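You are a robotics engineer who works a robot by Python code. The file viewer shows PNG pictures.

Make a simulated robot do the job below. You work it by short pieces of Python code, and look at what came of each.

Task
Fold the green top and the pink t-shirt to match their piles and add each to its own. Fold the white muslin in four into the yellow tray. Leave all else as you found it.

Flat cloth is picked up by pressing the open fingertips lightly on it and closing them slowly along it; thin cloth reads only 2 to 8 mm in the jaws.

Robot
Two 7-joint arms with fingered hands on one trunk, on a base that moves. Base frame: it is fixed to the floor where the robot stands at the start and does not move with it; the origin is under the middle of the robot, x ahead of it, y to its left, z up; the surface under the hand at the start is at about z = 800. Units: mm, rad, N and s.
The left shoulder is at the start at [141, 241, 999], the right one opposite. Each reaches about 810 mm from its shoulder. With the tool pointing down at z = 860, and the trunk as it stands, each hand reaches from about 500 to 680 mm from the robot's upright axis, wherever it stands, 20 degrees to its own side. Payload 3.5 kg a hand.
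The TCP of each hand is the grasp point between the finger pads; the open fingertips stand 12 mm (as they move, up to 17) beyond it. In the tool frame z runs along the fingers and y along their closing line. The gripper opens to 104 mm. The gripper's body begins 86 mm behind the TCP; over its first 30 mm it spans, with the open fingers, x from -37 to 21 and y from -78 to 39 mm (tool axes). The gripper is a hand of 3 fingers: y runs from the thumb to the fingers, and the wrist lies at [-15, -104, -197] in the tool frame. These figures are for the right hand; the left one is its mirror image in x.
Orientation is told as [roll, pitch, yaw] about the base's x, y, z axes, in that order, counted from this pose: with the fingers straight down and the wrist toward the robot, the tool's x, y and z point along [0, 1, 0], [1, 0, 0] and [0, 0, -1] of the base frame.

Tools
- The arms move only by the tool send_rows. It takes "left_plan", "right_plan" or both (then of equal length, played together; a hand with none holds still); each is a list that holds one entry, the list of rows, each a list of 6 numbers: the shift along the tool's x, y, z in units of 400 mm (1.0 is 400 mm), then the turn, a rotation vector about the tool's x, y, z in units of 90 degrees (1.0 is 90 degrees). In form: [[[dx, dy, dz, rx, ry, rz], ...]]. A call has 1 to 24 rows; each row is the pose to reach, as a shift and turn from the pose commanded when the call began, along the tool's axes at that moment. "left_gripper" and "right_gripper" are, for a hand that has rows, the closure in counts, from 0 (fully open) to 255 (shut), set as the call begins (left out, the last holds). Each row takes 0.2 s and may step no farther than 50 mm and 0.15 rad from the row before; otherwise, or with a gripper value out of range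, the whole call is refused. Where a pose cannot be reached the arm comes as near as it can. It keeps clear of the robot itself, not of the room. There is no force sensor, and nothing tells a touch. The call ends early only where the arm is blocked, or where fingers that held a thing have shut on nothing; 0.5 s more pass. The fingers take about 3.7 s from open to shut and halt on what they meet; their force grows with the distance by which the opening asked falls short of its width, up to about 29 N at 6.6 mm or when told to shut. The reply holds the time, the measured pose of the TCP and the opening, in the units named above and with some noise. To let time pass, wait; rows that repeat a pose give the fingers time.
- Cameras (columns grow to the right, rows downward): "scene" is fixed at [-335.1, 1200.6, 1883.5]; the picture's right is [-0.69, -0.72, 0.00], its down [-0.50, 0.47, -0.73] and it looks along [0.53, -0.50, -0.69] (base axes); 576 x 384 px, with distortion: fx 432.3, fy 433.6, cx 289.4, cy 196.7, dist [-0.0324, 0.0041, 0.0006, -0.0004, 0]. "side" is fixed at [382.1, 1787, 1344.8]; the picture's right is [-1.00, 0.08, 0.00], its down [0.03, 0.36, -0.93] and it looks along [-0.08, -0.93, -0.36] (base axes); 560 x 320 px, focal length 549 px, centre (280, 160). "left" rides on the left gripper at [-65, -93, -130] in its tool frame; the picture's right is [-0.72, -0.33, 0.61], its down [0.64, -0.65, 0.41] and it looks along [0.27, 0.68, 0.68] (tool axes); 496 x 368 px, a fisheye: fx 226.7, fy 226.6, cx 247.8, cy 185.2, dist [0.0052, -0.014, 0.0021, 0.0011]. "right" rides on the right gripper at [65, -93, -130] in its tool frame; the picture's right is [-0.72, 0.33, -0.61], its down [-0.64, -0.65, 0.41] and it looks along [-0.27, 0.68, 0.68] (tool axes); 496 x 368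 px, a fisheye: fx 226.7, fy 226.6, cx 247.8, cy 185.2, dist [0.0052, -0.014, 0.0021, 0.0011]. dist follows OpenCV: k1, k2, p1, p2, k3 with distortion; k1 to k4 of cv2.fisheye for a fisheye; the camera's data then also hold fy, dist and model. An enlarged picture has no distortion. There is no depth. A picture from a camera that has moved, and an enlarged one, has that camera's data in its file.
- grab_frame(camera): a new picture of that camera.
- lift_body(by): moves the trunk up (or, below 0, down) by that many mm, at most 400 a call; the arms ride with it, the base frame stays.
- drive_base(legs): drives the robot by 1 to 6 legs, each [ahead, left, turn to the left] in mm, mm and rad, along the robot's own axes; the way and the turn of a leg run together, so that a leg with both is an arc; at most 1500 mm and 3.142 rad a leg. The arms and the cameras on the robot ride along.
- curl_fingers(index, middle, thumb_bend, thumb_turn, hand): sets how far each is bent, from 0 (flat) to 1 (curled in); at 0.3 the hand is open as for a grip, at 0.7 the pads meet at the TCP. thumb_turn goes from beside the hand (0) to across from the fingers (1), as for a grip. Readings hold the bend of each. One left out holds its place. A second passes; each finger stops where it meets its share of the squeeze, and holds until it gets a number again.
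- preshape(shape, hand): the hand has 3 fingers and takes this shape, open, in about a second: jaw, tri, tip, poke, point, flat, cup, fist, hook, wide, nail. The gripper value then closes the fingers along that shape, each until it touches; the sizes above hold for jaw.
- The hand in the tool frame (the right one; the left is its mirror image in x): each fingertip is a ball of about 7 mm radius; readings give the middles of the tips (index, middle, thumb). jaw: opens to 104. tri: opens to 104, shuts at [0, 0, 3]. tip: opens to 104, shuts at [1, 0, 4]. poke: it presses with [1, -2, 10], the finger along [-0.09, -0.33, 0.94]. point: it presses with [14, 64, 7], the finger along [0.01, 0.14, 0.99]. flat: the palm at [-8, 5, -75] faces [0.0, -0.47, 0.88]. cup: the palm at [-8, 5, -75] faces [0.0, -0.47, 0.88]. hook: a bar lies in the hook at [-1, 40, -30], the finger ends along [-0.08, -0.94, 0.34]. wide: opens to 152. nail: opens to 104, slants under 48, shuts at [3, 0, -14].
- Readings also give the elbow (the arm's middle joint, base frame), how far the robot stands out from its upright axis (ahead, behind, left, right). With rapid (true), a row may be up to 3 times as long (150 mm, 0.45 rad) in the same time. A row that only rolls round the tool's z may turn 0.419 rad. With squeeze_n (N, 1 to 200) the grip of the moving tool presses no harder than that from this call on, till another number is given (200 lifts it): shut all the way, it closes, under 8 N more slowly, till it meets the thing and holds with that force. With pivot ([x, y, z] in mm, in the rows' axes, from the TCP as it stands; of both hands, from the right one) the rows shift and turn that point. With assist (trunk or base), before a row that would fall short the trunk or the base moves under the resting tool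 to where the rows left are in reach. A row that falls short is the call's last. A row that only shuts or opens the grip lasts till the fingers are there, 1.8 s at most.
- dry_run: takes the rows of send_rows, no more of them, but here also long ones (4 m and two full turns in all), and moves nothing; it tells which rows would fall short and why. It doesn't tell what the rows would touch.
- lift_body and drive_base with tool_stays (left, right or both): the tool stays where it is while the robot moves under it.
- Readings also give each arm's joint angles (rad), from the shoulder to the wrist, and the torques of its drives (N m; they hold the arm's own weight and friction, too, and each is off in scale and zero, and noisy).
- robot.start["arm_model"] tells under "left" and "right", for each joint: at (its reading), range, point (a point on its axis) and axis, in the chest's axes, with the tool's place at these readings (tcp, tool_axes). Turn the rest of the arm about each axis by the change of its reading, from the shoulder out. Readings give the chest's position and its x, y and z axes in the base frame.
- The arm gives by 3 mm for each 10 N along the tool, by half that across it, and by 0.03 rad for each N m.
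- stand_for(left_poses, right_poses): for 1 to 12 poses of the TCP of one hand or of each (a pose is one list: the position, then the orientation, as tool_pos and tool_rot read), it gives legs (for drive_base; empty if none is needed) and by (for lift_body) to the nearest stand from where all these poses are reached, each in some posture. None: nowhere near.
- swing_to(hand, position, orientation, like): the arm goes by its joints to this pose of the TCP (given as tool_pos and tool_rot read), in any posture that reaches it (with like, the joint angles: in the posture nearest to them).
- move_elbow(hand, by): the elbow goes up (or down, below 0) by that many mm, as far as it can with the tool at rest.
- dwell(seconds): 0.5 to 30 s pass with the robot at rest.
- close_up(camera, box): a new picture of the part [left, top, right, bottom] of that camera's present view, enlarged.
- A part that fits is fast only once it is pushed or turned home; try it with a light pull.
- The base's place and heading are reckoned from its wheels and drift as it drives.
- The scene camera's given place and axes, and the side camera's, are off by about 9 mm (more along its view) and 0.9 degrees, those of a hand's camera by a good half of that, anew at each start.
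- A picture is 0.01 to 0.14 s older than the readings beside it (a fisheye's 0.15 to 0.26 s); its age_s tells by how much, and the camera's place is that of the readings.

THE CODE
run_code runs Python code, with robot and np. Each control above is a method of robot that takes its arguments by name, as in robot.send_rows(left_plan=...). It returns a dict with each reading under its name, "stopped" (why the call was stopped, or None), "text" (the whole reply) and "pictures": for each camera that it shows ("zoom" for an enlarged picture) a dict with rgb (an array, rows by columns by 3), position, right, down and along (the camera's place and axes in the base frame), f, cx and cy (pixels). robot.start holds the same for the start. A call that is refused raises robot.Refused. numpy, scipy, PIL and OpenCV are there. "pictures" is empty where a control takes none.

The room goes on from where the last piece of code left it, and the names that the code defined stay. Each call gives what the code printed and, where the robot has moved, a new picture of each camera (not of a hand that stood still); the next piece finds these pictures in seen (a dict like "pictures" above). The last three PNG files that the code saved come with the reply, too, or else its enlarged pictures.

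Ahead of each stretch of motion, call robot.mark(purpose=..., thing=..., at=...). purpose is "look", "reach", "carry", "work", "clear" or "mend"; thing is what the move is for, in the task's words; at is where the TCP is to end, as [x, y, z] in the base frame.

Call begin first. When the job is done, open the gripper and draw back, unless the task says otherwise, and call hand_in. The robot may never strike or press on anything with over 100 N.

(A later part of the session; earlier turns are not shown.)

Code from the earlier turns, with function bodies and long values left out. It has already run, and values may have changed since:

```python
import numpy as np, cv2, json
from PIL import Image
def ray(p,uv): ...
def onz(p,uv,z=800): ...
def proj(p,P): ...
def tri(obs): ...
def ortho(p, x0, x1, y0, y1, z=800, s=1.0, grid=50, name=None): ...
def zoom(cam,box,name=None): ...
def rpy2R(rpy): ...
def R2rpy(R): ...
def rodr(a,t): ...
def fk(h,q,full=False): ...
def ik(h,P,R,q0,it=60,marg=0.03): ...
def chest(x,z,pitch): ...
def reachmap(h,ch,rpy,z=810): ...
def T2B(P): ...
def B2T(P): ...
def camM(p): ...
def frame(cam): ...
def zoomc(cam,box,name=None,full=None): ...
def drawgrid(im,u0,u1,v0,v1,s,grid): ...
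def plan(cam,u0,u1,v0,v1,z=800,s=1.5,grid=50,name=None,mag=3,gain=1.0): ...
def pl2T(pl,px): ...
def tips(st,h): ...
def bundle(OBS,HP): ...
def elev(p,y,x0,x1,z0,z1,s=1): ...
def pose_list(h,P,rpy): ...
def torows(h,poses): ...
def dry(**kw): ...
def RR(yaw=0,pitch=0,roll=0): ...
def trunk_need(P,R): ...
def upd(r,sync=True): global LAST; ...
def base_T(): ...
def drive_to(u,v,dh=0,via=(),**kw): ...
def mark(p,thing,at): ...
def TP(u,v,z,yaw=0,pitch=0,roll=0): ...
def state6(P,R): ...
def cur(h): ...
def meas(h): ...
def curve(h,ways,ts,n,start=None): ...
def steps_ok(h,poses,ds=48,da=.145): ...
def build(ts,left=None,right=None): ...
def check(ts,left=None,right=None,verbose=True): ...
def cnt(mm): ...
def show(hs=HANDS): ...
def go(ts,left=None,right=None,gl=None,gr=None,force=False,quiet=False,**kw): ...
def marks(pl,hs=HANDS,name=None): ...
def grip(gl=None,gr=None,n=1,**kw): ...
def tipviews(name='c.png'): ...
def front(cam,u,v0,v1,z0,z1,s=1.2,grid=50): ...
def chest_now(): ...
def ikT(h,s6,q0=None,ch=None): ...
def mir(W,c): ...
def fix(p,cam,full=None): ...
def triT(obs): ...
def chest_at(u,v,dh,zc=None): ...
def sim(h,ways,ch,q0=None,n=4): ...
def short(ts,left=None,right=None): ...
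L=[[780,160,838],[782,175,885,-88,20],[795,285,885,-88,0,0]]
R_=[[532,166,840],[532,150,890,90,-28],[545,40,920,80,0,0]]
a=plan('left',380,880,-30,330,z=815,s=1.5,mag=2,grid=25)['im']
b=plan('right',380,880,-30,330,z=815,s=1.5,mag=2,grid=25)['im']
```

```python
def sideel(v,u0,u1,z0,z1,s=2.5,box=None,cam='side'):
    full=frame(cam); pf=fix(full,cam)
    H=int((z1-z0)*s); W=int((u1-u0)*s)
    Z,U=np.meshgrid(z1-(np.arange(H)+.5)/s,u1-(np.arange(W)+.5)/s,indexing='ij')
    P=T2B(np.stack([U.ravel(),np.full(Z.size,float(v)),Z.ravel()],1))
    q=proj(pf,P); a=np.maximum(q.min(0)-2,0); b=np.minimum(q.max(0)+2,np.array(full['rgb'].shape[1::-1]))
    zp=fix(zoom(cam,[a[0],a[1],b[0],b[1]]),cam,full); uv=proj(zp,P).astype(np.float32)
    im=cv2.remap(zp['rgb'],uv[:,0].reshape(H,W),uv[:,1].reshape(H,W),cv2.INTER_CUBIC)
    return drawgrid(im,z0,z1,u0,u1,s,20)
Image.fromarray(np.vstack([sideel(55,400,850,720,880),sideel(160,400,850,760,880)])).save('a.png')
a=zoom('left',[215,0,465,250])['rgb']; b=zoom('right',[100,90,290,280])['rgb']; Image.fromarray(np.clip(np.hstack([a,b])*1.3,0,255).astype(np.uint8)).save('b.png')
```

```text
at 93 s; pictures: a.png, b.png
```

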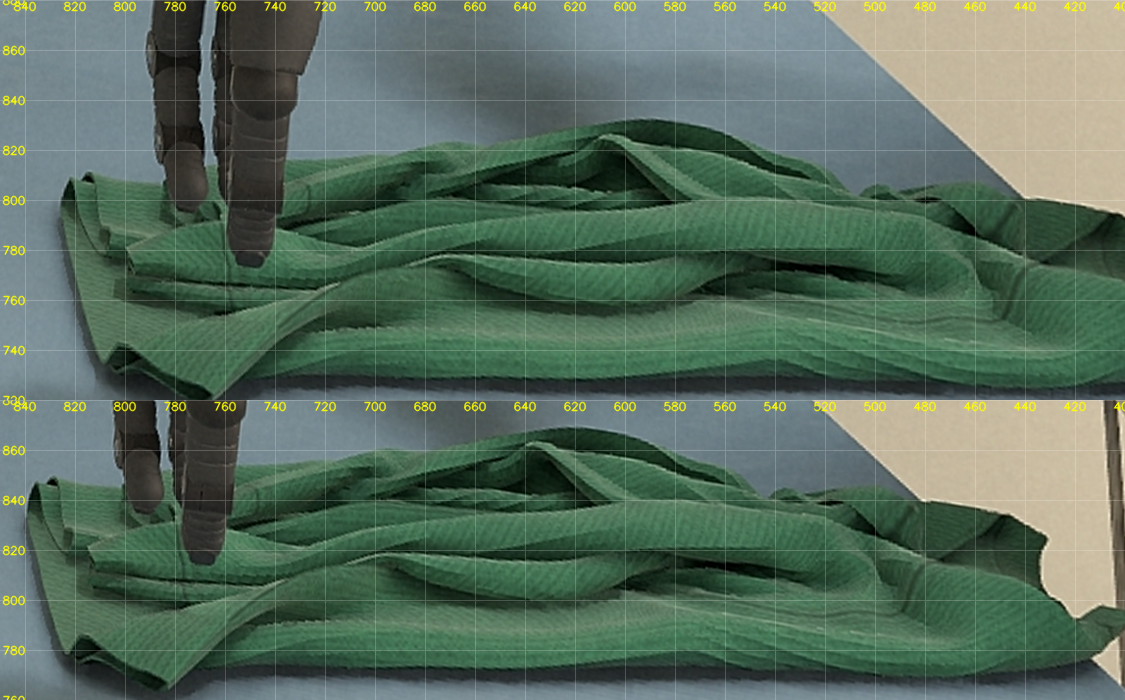

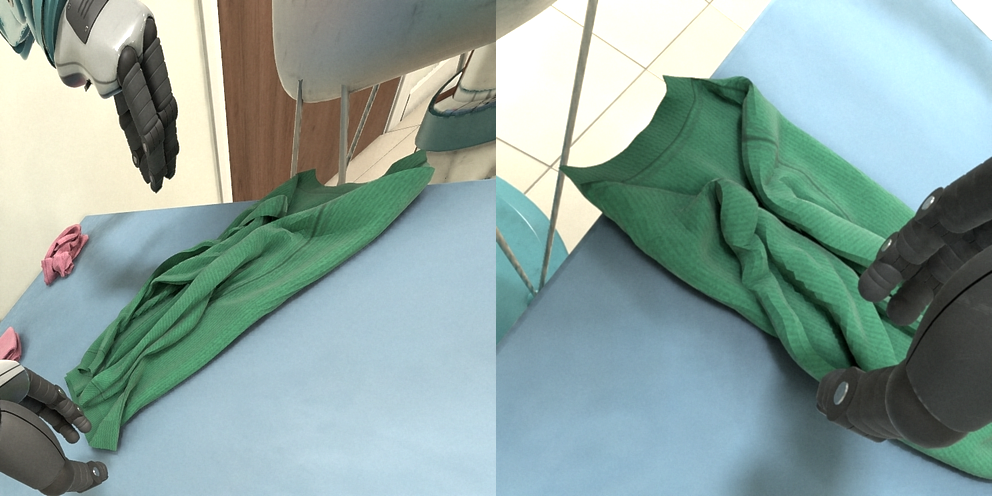

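```python
def br(im,g=1.4): return np.clip(im*float(g),0,255).astype(np.uint8)
mark('mend','green top',[775,120,820])
r=go([4,12],[[790,270,888],[785,215,890,-70,0,0]],[[600,30,925],[765,30,890,70,0,0]])
a=plan('left',680,860,20,280,z=818,s=2.7,mag=3,grid=20,gain=1.3)['im']; b=plan('right',680,860,20,280,z=818,s=2.7,mag=3,grid=20,gain=1.3)['im']; Image.fromarray(np.hstack([a,b])).save('b.png')
a=zoom('left',[190,80,390,280])['rgb']; b=zoom('right',[106,80,306,280])['rgb']; Image.fromarray(br(np.hstack([a,b]))).save('a.png')
zoom('side',[92,135,176,191],'c.png')
```

```text
left at [785.4, 215.3, 889.2, -70.2, 0.1, -0.1] err [0.4, 0.3, -0.8] gap 32.0 tips [[-6.2, 23.0, 3.9], [10.8, 22.5, 4.1], [0.0, -24.9, 3.3]] elbow [558.0, 504.0, 1118.0]
right at [766.2, 30.8, 889.9, 70.2, -0.2, 0.1] err [1.2, 0.8, -0.1] gap 32.2 tips [[6.0, 22.3, 3.9], [-11.2, 23.1, 4.2], [0.1, -24.3, 2.5]] elbow [539.0, -257.0, 1138.0]
at 95 s; pictures: scene, right, left, side, b.png, a.png, c.png
```

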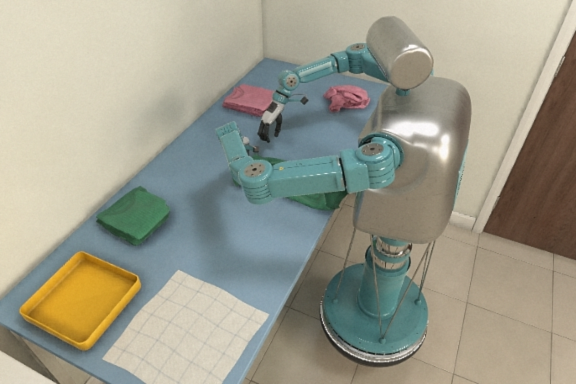

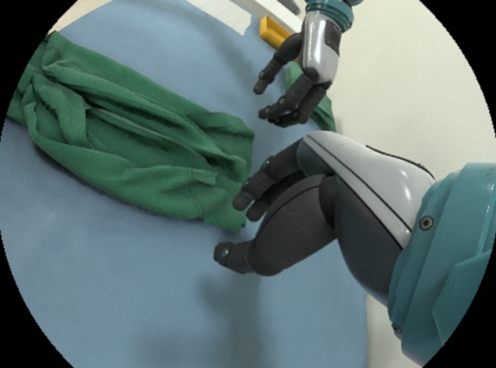

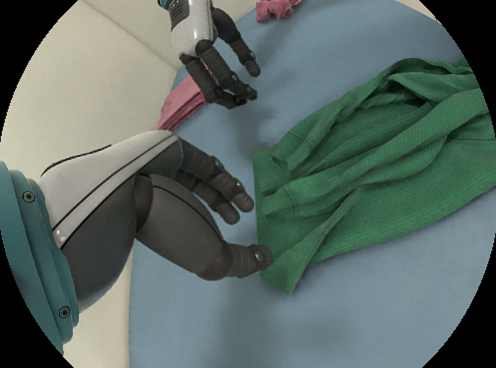

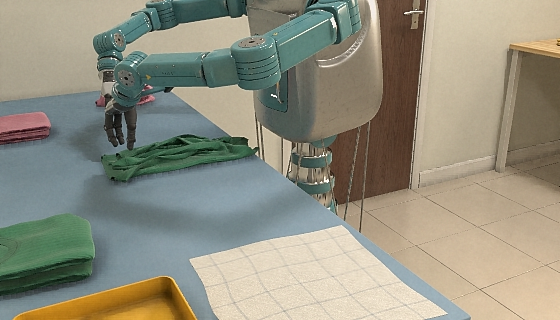

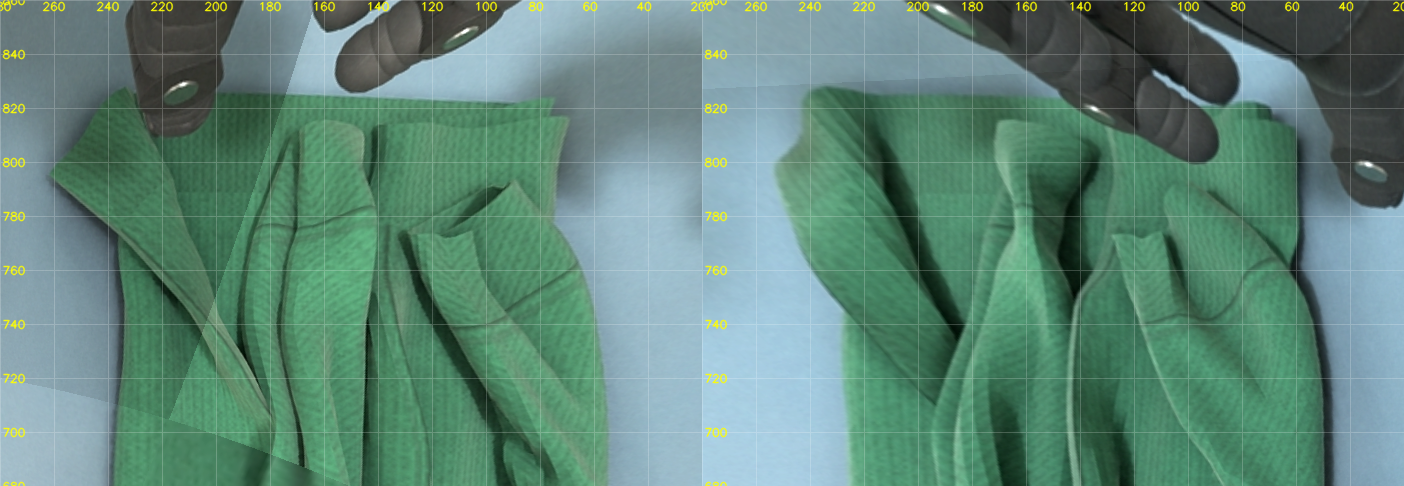

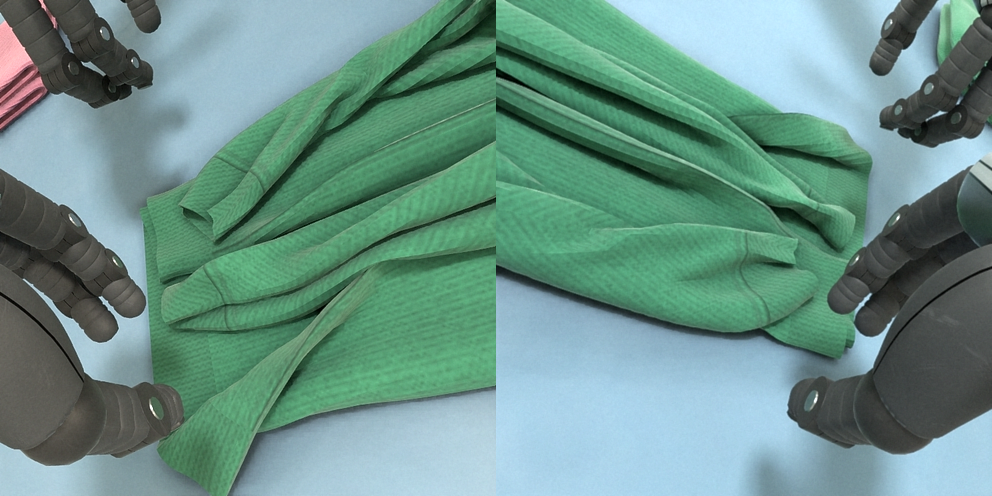

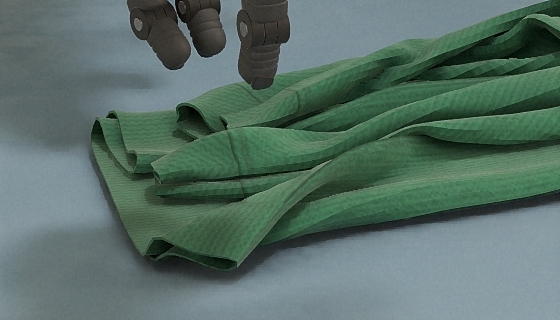

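```python
mark('mend','green top',[785,163,820])
r=go([5,9],[[786,164,848,-85,0,0],[786,163,819.5]],None)
r=grip(gl=0)
r=go([4,9,13],[[786,172,850],[784,250,872,-78,-8,0],[782,275,870,-75,-10,0]],[[763,40,885],[757,105,850,85,0,0],[757,105,823]])
r=grip(gr=0)
tipviews(); zoom('side',[85,110,225,200],'a.png')
```

```text
left at [786.7, 162.6, 819.3, -85.0, 0.2, 0.1] err [0.7, -0.4, -0.2] gap 32.0 tips [[-6.2, 23.0, 3.9], [10.8, 22.5, 4.1], [0.0, -24.9, 3.3]] elbow [568.0, 423.0, 1078.0]
t 99.6 stopped None
left at [786.6, 162.7, 819.7, -85.0, 0.2, 0.1] err [0.6, -0.3, 0.2] gap 0.0 tips [[-5.9, 5.2, 4.3], [11.2, -1.4, 4.1], [-1.4, -8.0, 5.0]] elbow [568.0, 423.0, 1078.0]
left at [783.1, 275.4, 869.5, -74.9, -10.0, 0.1] err [1.1, 0.4, -0.5] gap 0.0 tips [[-7.0, 5.3, 4.8], [11.2, -1.4, 4.1], [-1.4, -8.0, 5.0]] elbow [522.0, 550.0, 1087.0]
right at [757.8, 105.9, 823.3, 85.0, -0.1, 0.2] err [0.8, 0.9, 0.3] gap 32.2 tips [[6.0, 22.3, 3.9], [-11.2, 23.1, 4.2], [0.1, -24.3, 2.5]] elbow [563.0, -181.0, 1092.0]
t 105.0 stopped None
right at [757.8, 105.9, 823.4, 85.0, -0.1, 0.2] err [0.8, 0.9, 0.4] gap 0.0 tips [[5.9, 5.5, 4.7], [-11.1, -1.2, 4.0], [1.3, -7.8, 4.3]] elbow [563.0, -181.0, 1092.0]
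at 105 s; pictures: scene, right, left, side, c.png, a.png
```

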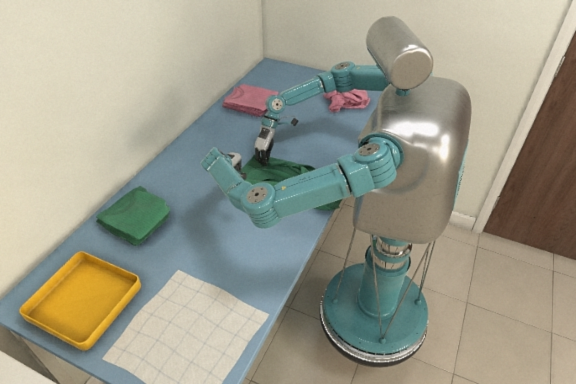

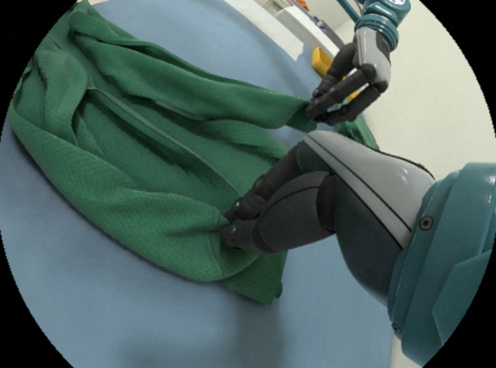

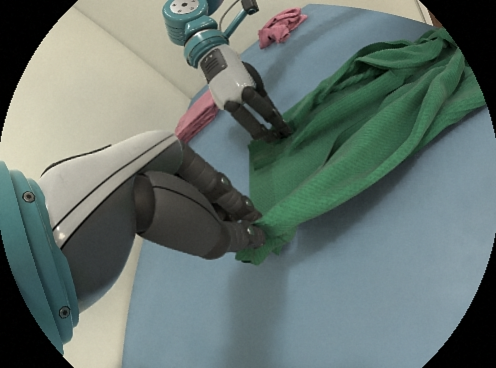

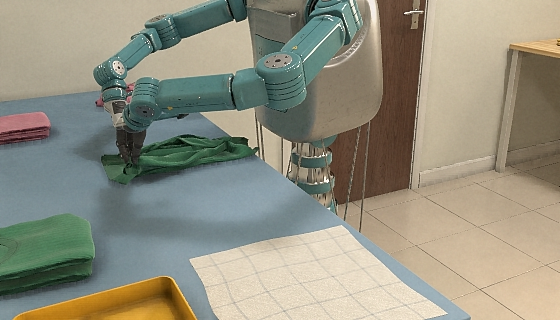

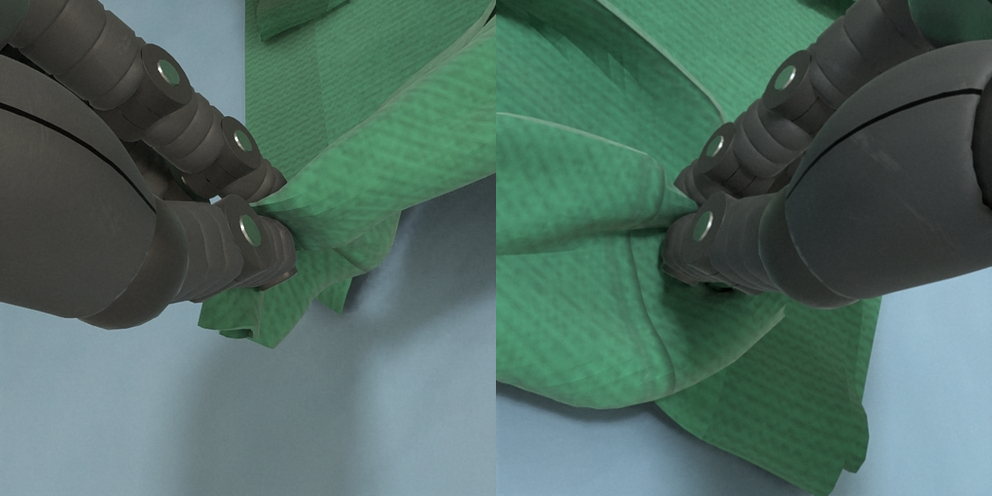

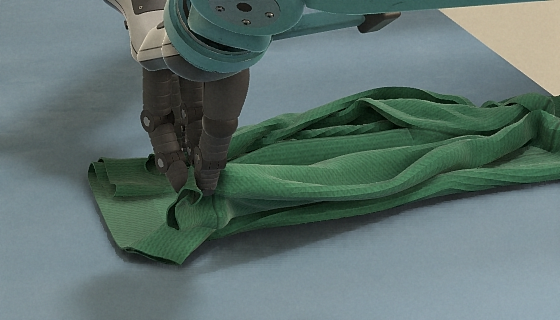

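```python
mark('mend','green top',[730,143,835])
L=[[780,285,875],[765,410,895,-55,-15,0],[730,540,840,-38,-15,0]]
R_=[[757,85,870,80,-5,0],[755,-110,895,55,-15,0],[730,-254,840,38,-15,0]]
r=go([5,13,22],L,R_)
plan('scene',380,900,-330,620,z=806,s=1.3,name='b.png'); zoom('side',[60,100,280,226],'a.png')
```

```text
left at [731.0, 540.4, 839.4, -38.3, -15.0, -0.0] err [1.0, 0.4, -0.6] gap 0.0 tips [[-7.0, 5.3, 4.8], [11.1, -1.9, 3.3], [-1.4, -8.0, 5.0]] elbow [366.0, 670.0, 1115.0]
right at [731.1, -252.8, 840.3, 38.2, -15.1, -0.1] err [1.1, 1.2, 0.3] gap 0.0 tips [[5.9, 5.5, 4.7], [-10.9, -3.2, 3.5], [1.1, -5.8, 3.6]] elbow [369.0, -380.0, 1123.0]
at 111 s; pictures: scene, right, left, side, b.png, a.png
```

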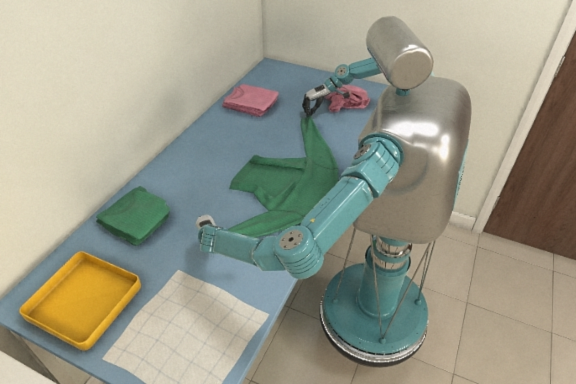

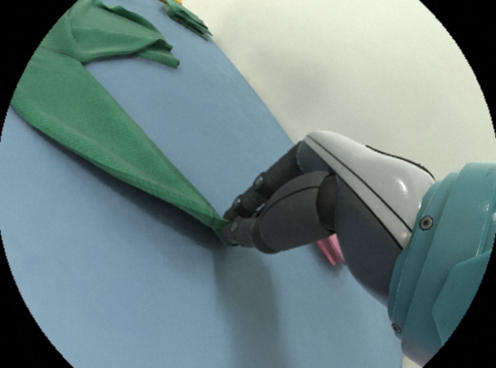

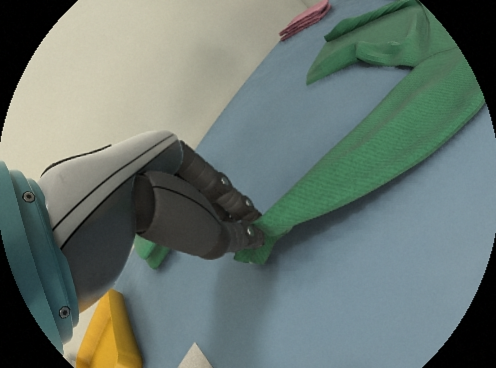

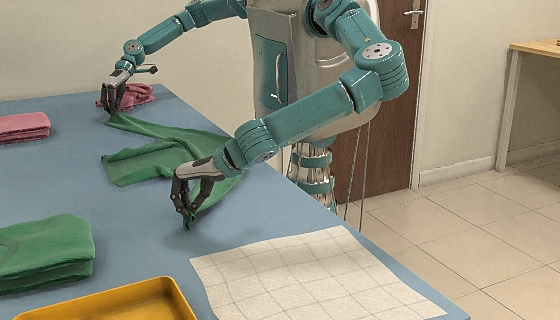

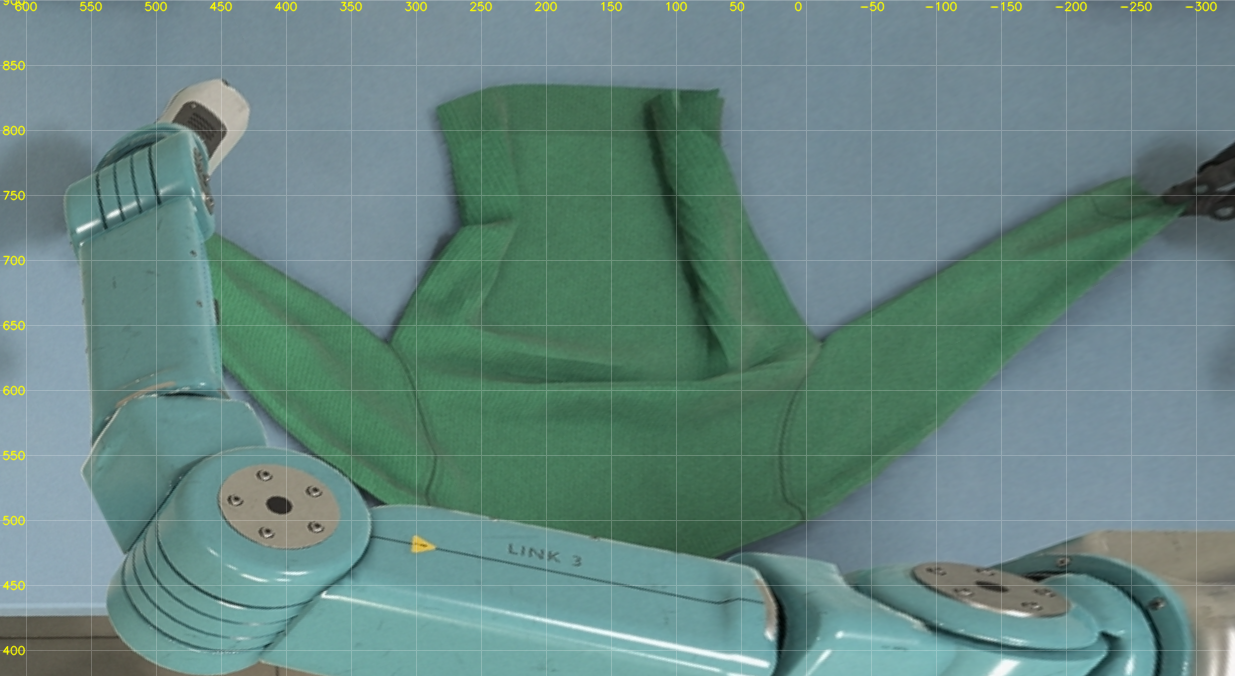

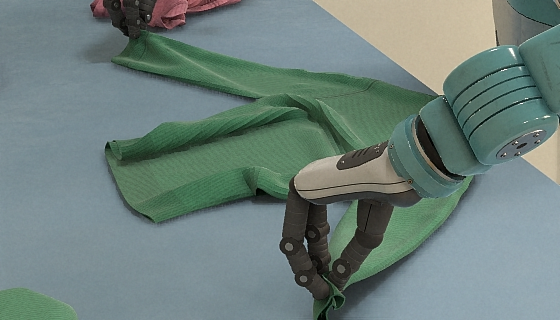

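```python
mark('mend','green top',[820,145,815])
r=go([4],[[731,542,822]],[[731,-256,822]],quiet=True)
r=go([4,8,18],[[731,542,825],[733,535,865],[825,305,885,-10,0,0]],[[731,-256,825],[733,-249,865],[825,20,885,15,0,0]],gl=30,gr=30)
a=plan('left',600,880,-40,330,z=812,s=1.9,mag=3,grid=20,gain=1.3)['im']; b=plan('right',600,880,-40,330,z=812,s=1.9,mag=3,grid=20,gain=1.3)['im']; Image.fromarray(np.hstack([a,b])).save('b.png')
zoom('side',[85,120,211,204],'c.png')
```

```text
left at [825.9, 305.0, 884.8, -10.2, 0.1, 0.1] err [0.9, 0.0, -0.2] gap 31.1 tips [[-5.5, 22.2, 3.8], [11.0, 22.6, 3.7], [0.5, -22.8, 2.6]] elbow [532.0, 540.0, 1094.0]
right at [826.0, 20.8, 885.4, 15.1, 0.2, -0.1] err [1.0, 0.8, 0.4] gap 30.8 tips [[6.2, 22.4, 2.9], [-10.7, 21.9, 3.9], [-0.3, -23.0, 3.8]] elbow [550.0, -232.0, 1119.0]
at 117 s; pictures: scene, right, left, side, b.png, c.png
```

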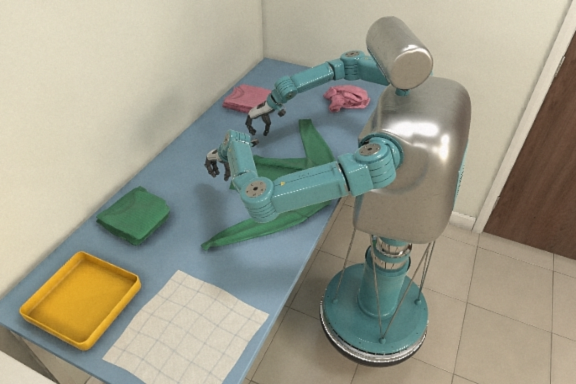

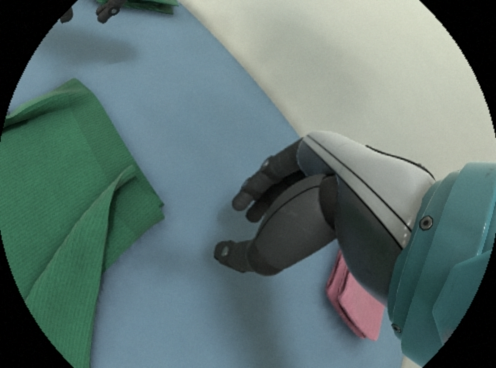

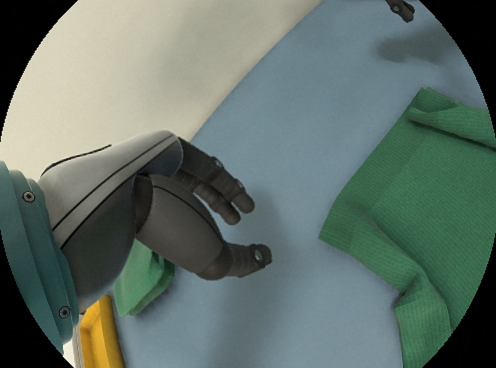

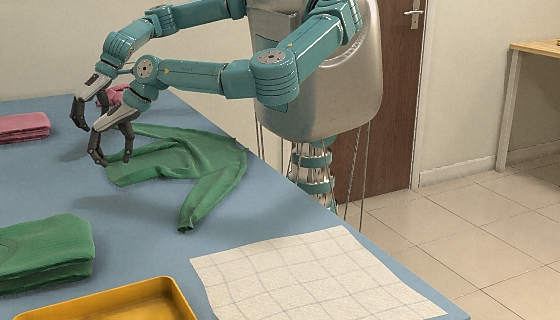

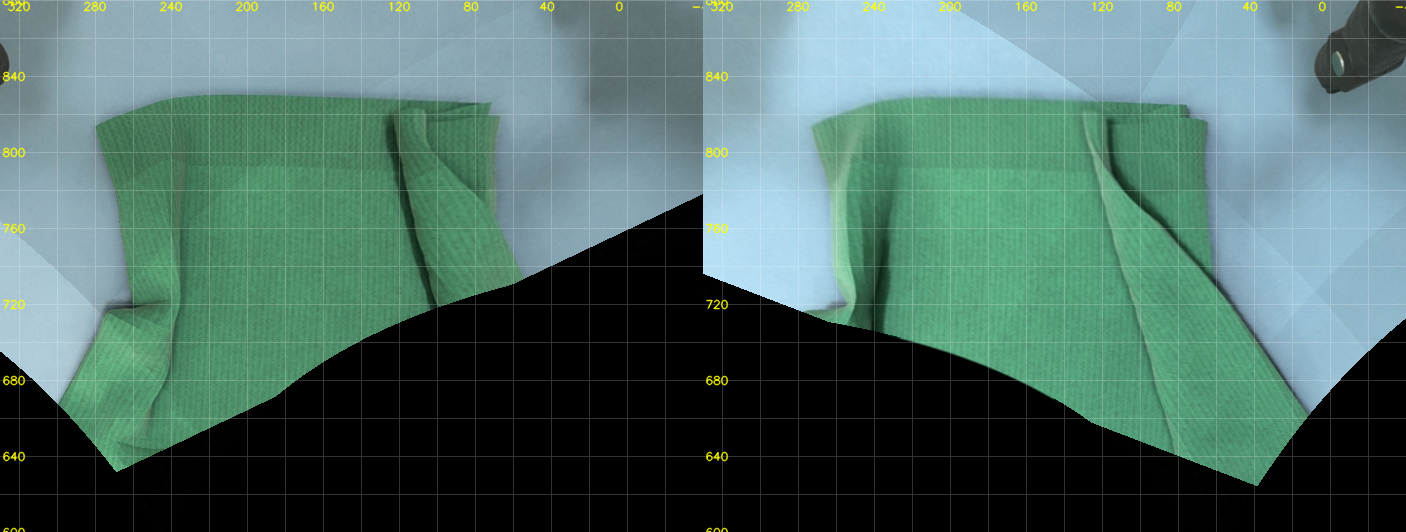

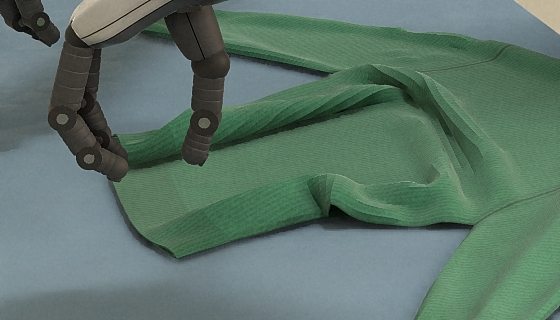

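```python
L=[[803,268,845,-70,0,0],[802,264,812]]; R_=[[806,108,850,70,0,0],[805,112,822]]
L2=[[808,268,835],[840,285,850,-70,-5,0],[864,293,818,-70,-5,0]]; R2=[[808,100,850],[840,40,855,70,-15,0],[864,14,820,70,-20,0]]
print(short([10,14,18,23,28],L+L2,R_+R2))
```

```text
OK
at 117 s; pictures: scene, side
```

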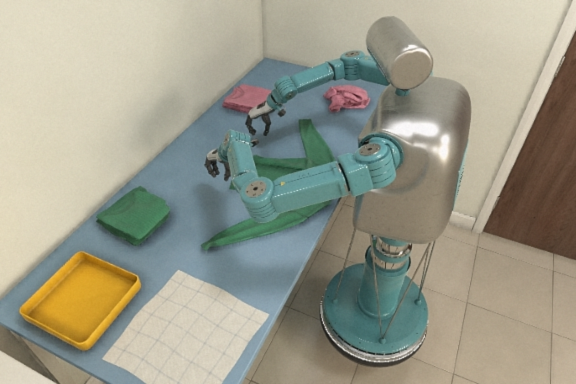

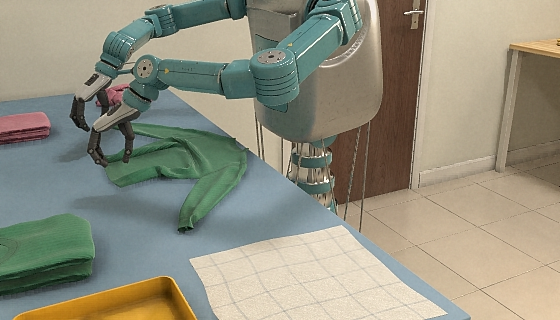

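```python
mark('mend','green top',[864,153,819])
r=go([10,14],L,R_,quiet=True)
r=grip(0,0)
r=go([4,9,14],L2,R2)
plan('scene',380,920,-330,620,z=806,s=1.2,name='b.png'); zoom('side',[60,100,280,226],'a.png')
```

```text
t 122.9 stopped None
left at [803.6, 263.9, 813.5, -69.9, -0.2, 0.1] err [1.6, -0.1, 1.5] gap 0.0 tips [[-6.2, 4.0, 3.7], [10.6, 0.8, 2.5], [0.1, -8.6, 4.7]] elbow [541.0, 500.0, 1067.0]
right at [805.9, 112.7, 822.5, 70.0, -0.1, 0.1] err [0.9, 0.7, 0.5] gap 0.0 tips [[7.5, 5.1, 5.2], [-10.0, -5.0, 0.7], [-0.8, -4.9, 4.4]] elbow [566.0, -155.0, 1079.0]
left at [864.4, 293.2, 817.6, -69.9, -5.1, -0.1] err [0.4, 0.2, -0.4] gap 0.0 tips [[-5.8, 4.2, 4.9], [10.6, 0.8, 2.5], [0.1, -8.6, 4.7]] elbow [568.0, 429.0, 1078.0]
right at [865.0, 15.2, 820.5, 70.0, -20.1, -0.1] err [1.0, 1.2, 0.5] gap 0.0 tips [[7.5, 5.1, 5.2], [-10.0, -5.0, 0.7], [-0.8, -4.9, 4.4]] elbow [557.0, -154.0, 1056.0]
at 127 s; pictures: scene, right, left, side, b.png, a.png
```

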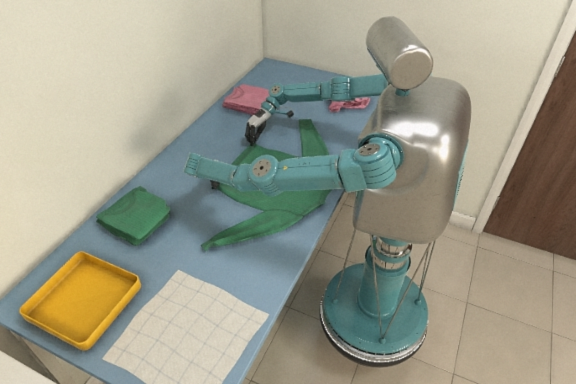

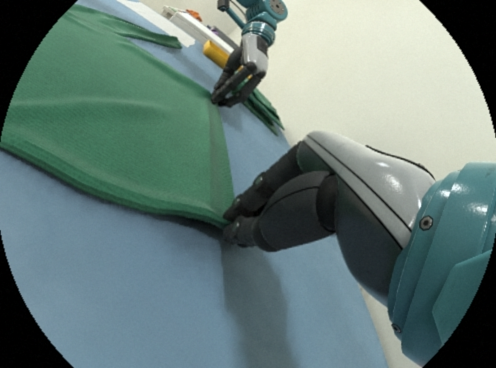

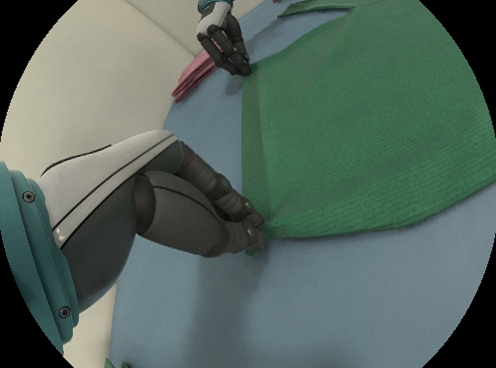

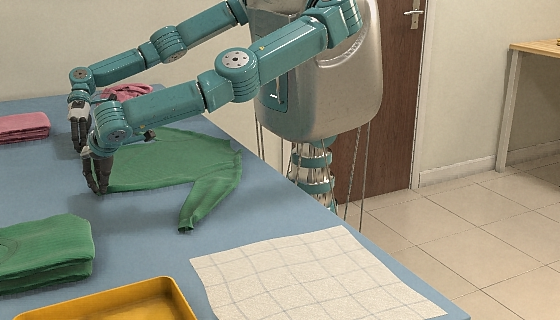

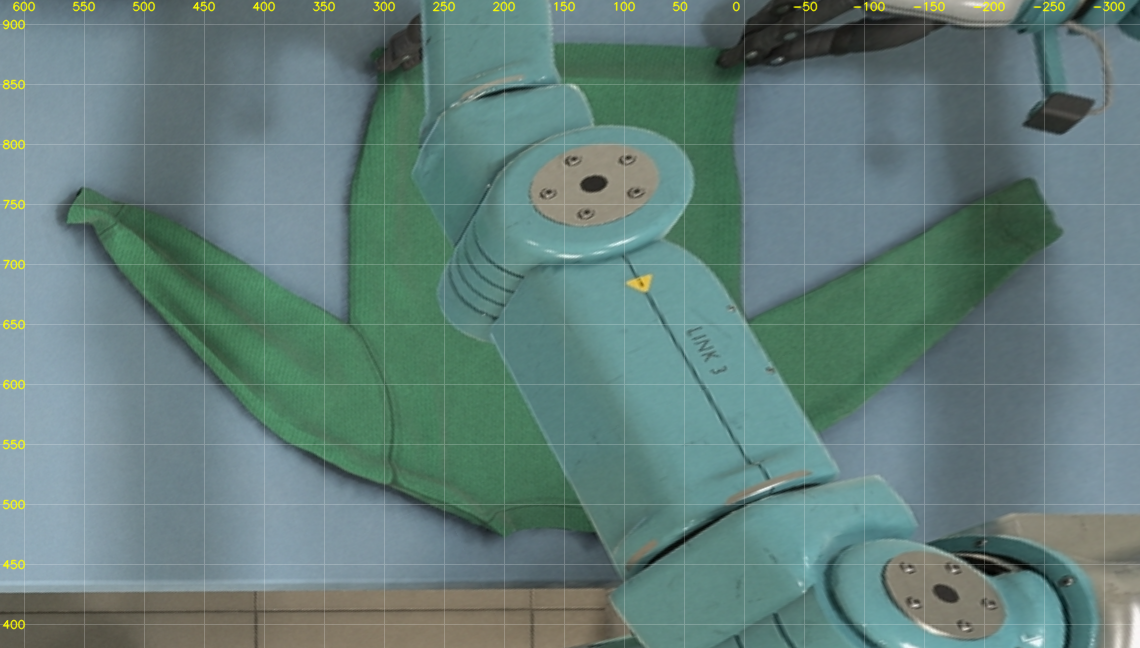

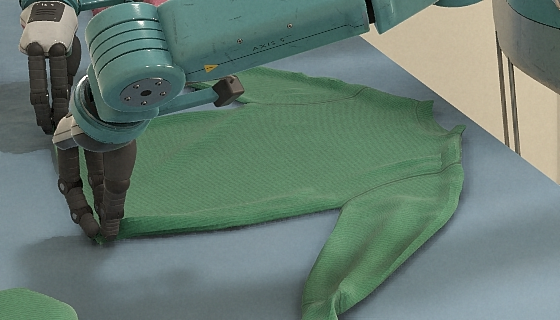

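```python
mark('reach','green top',[742,153,815])
L=[[864,294,821],[850,330,865,-70,0,0],[745,562,862,-75,0,0]]; R_=[[864,13,823],[850,-25,865,70,-10,0],[738,-258,862,75,0,0]]
r=go([4,9,19],L,R_,gl=30,gr=30)
a=plan('left',660,820,450,620,z=808,s=3,mag=3,grid=20,gain=1.3)['im']; b=plan('right',660,820,-320,-150,z=808,s=3,mag=3,grid=20,gain=1.3)['im']; Image.fromarray(np.hstack([a,b])).save('a.png')
a=plan('left',420,920,-60,380,z=806,s=1.4,mag=2,grid=25,gain=1.2)['im']; b=plan('right',420,920,-60,380,z=806,s=1.4,mag=2,grid=25,gain=1.2)['im']; Image.fromarray(np.hstack([a,b])).save('b.png')
zoom('side',[60,100,280,240],'c.png')
```

```text
left at [746.0, 561.9, 861.5, -74.9, -0.2, -0.3] err [1.0, -0.1, -0.5] gap 31.5 tips [[-6.3, 21.9, 4.5], [11.0, 22.4, 3.8], [0.4, -23.2, 2.9]] elbow [462.0, 619.0, 1103.0]
right at [739.1, -257.3, 862.2, 74.9, -0.2, 0.1] err [1.1, 0.7, 0.2] gap 30.1 tips [[6.2, 22.0, 3.6], [-11.1, 22.5, 3.4], [0.5, -22.2, 3.3]] elbow [452.0, -337.0, 1105.0]
at 131 s; pictures: scene, right, left, side, a.png, b.png, c.png
```

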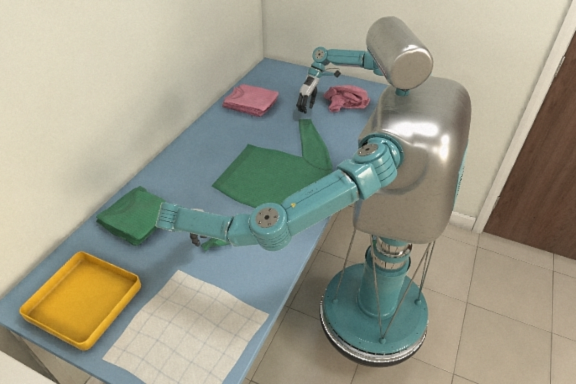

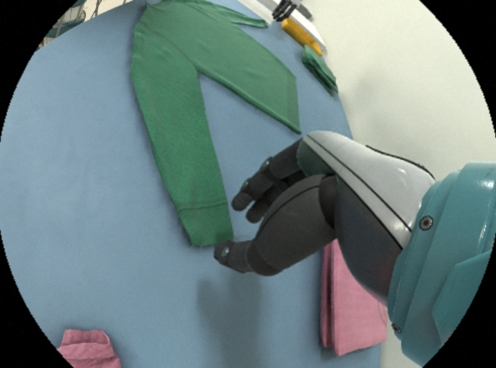

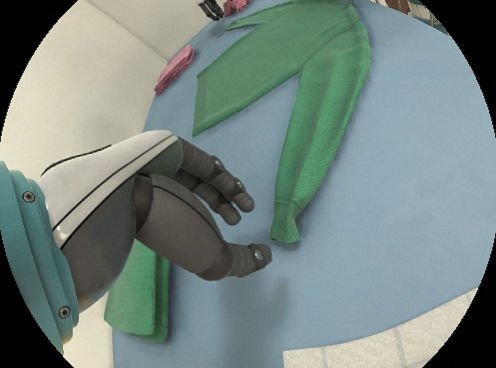

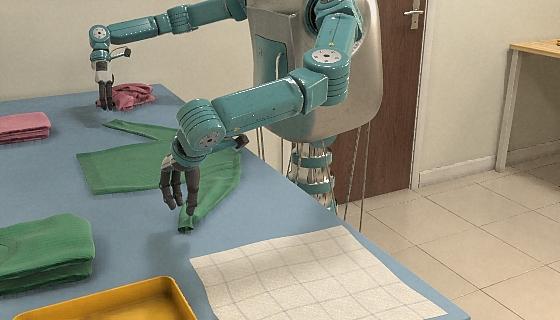

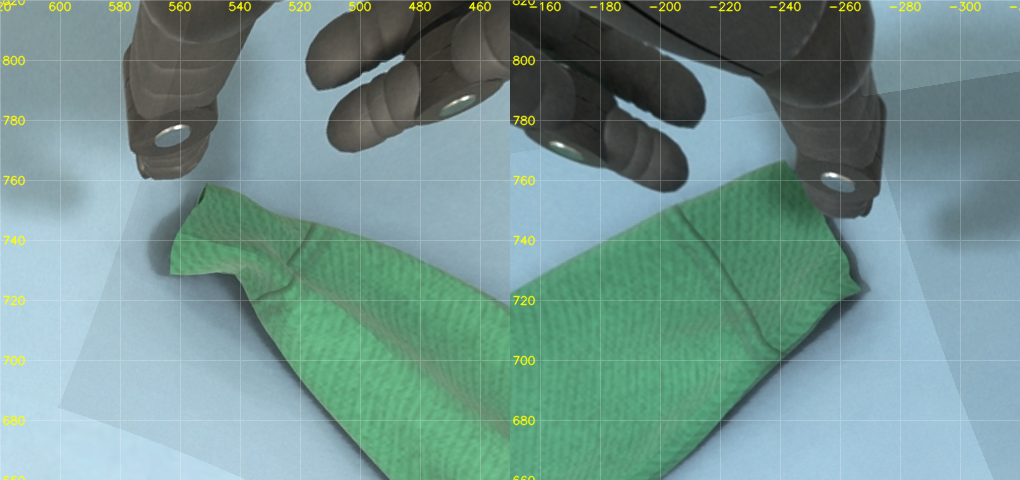

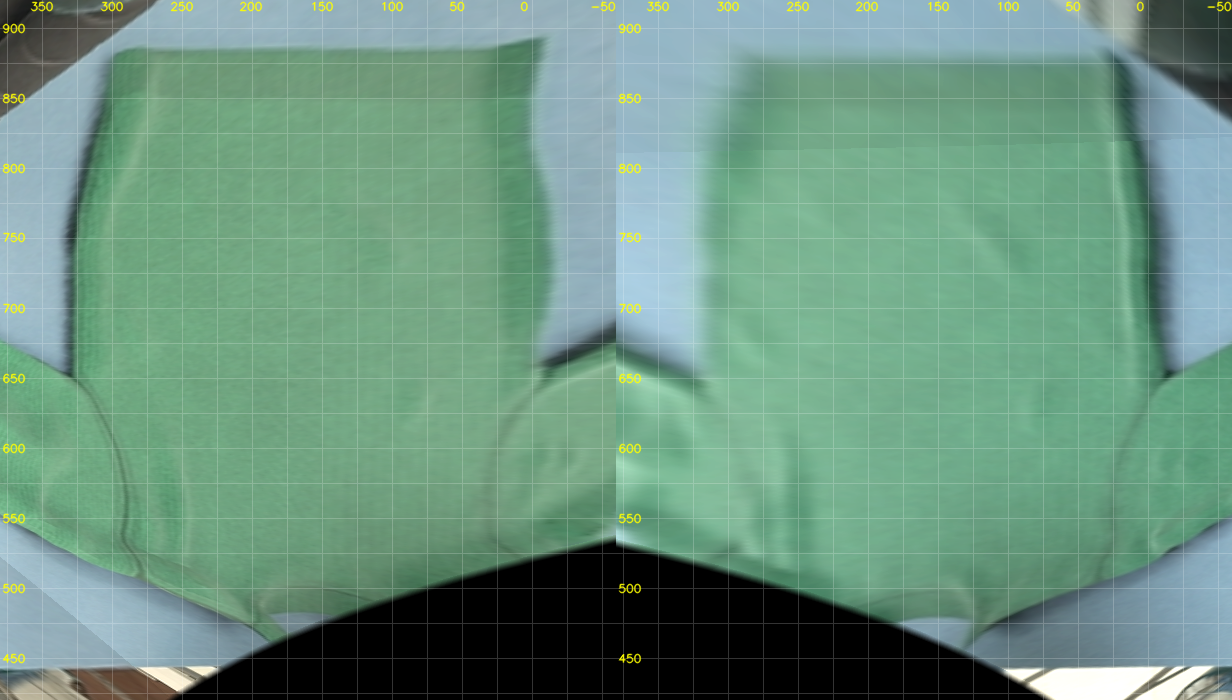

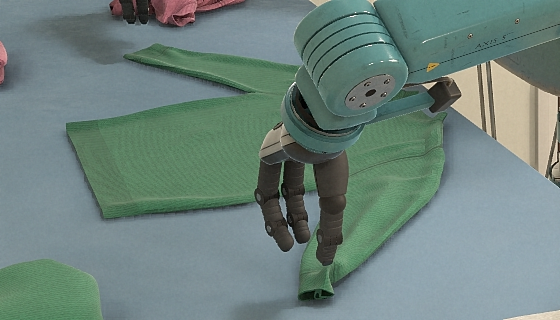

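```python
r=go([4,7],[[738,549,828],[738,549,812]],[[728,-250,828],[728,-250,812]],quiet=True)
r=grip(0,0)
AL=[[745,530,870,-78,6,0],[770,440,950,-82,18,5],[795,330,965,-88,30,15],[825,230,900,-90,42,24],[838,190,830,-90,48,26]]
AR=[[735,-231,870,78,6,0],[765,-130,950,82,18,-5],[795,-15,965,88,30,-15],[825,88,900,90,42,-24],[838,128,830,90,48,-26]]
tA=[4,9,14,19,24]
print(short(tA,AL,None)); print(short(tA,None,AR))
```

```text
t 135.6 stopped None
left at [739.0, 548.9, 813.4, -74.8, -0.3, -0.2] err [1.0, -0.1, 1.4] gap 0.0 tips [[-7.3, 7.7, 4.4], [12.5, 1.3, 3.8], [0.0, -8.2, 3.9]] elbow [459.0, 613.0, 1081.0]
right at [728.6, -249.7, 813.2, 74.9, -0.1, 0.1] err [0.6, 0.3, 1.2] gap 0.0 tips [[7.2, 1.6, 3.8], [-10.3, 1.1, 4.3], [-0.9, -9.0, 4.3]] elbow [448.0, -333.0, 1088.0]
OK
OK
at 136 s; pictures: scene, right, left, side
```

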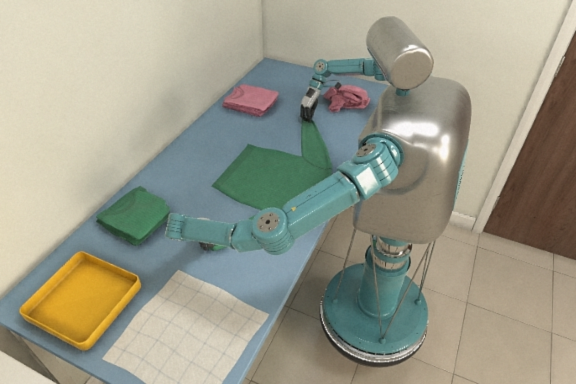

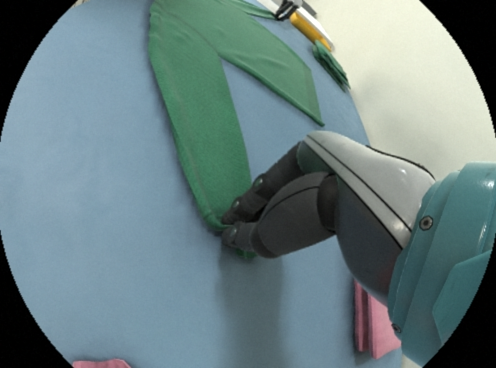

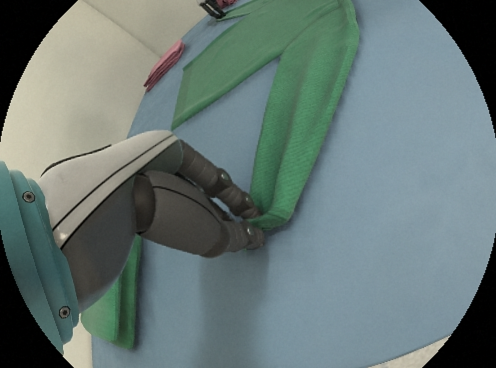

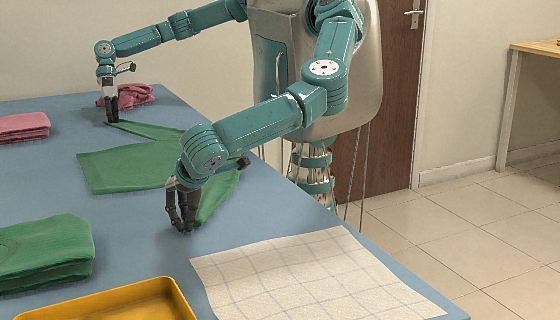

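```python
mark('work','green top',[838,190,830])
r=go(tA,AL,None)
plan('right',420,920,-60,400,z=808,s=1.4,mag=2,grid=25,gain=1.2,name='b.png'); zoom('side',[60,100,280,226],'a.png')
```

```text
left at [838.5, 190.0, 829.7, -90.0, 47.9, 26.1] err [0.5, 0.0, -0.3] gap 0.0 tips [[-6.4, 6.8, 3.7], [12.3, 0.0, 4.2], [0.0, -8.2, 3.9]] elbow [567.0, 309.0, 1099.0]
at 141 s; pictures: scene, left, side, b.png, a.png
```

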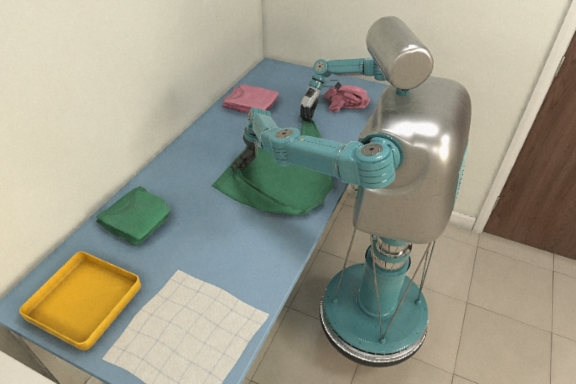

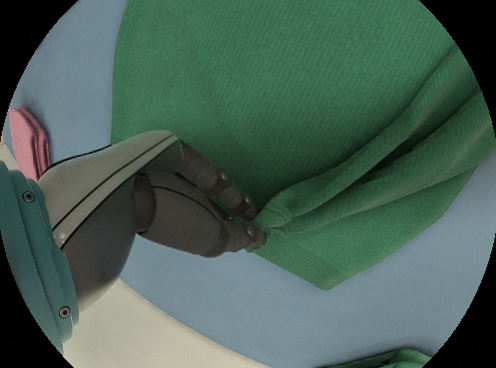

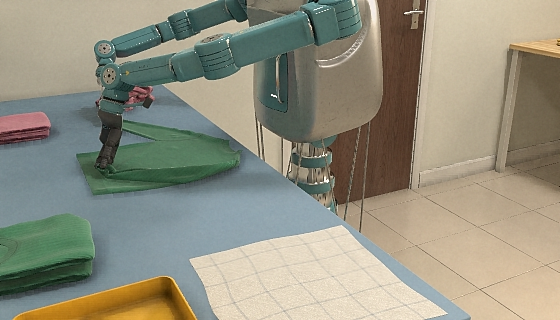

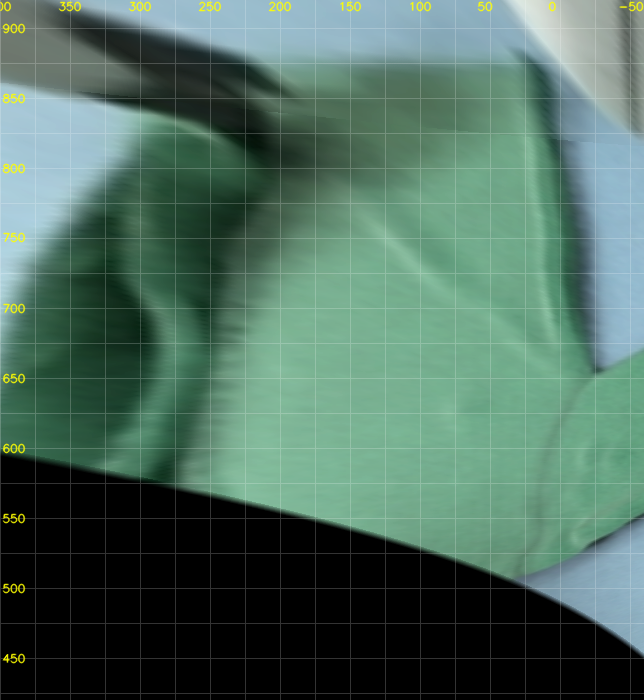

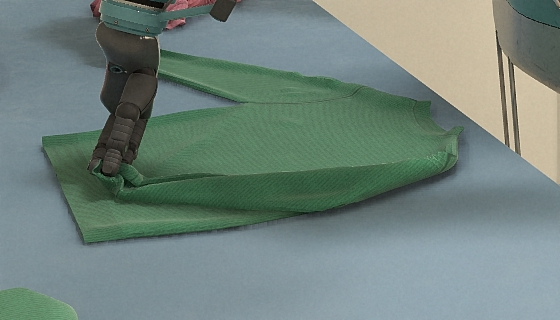

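```python
a=plan('scene',420,920,80,400,z=812,s=1.6,mag=4,grid=25,gain=1.2)['im']; b=plan('left',420,920,80,400,z=812,s=1.6,mag=2,grid=25,gain=1.3)['im']; Image.fromarray(np.hstack([a,b])).save('b.png')
zoom('scene',[210,150,342,238],'a.png'); zoom('right',[110,0,290,110],'c.png')
```

```text
at 141 s; pictures: b.png, a.png, c.png
```

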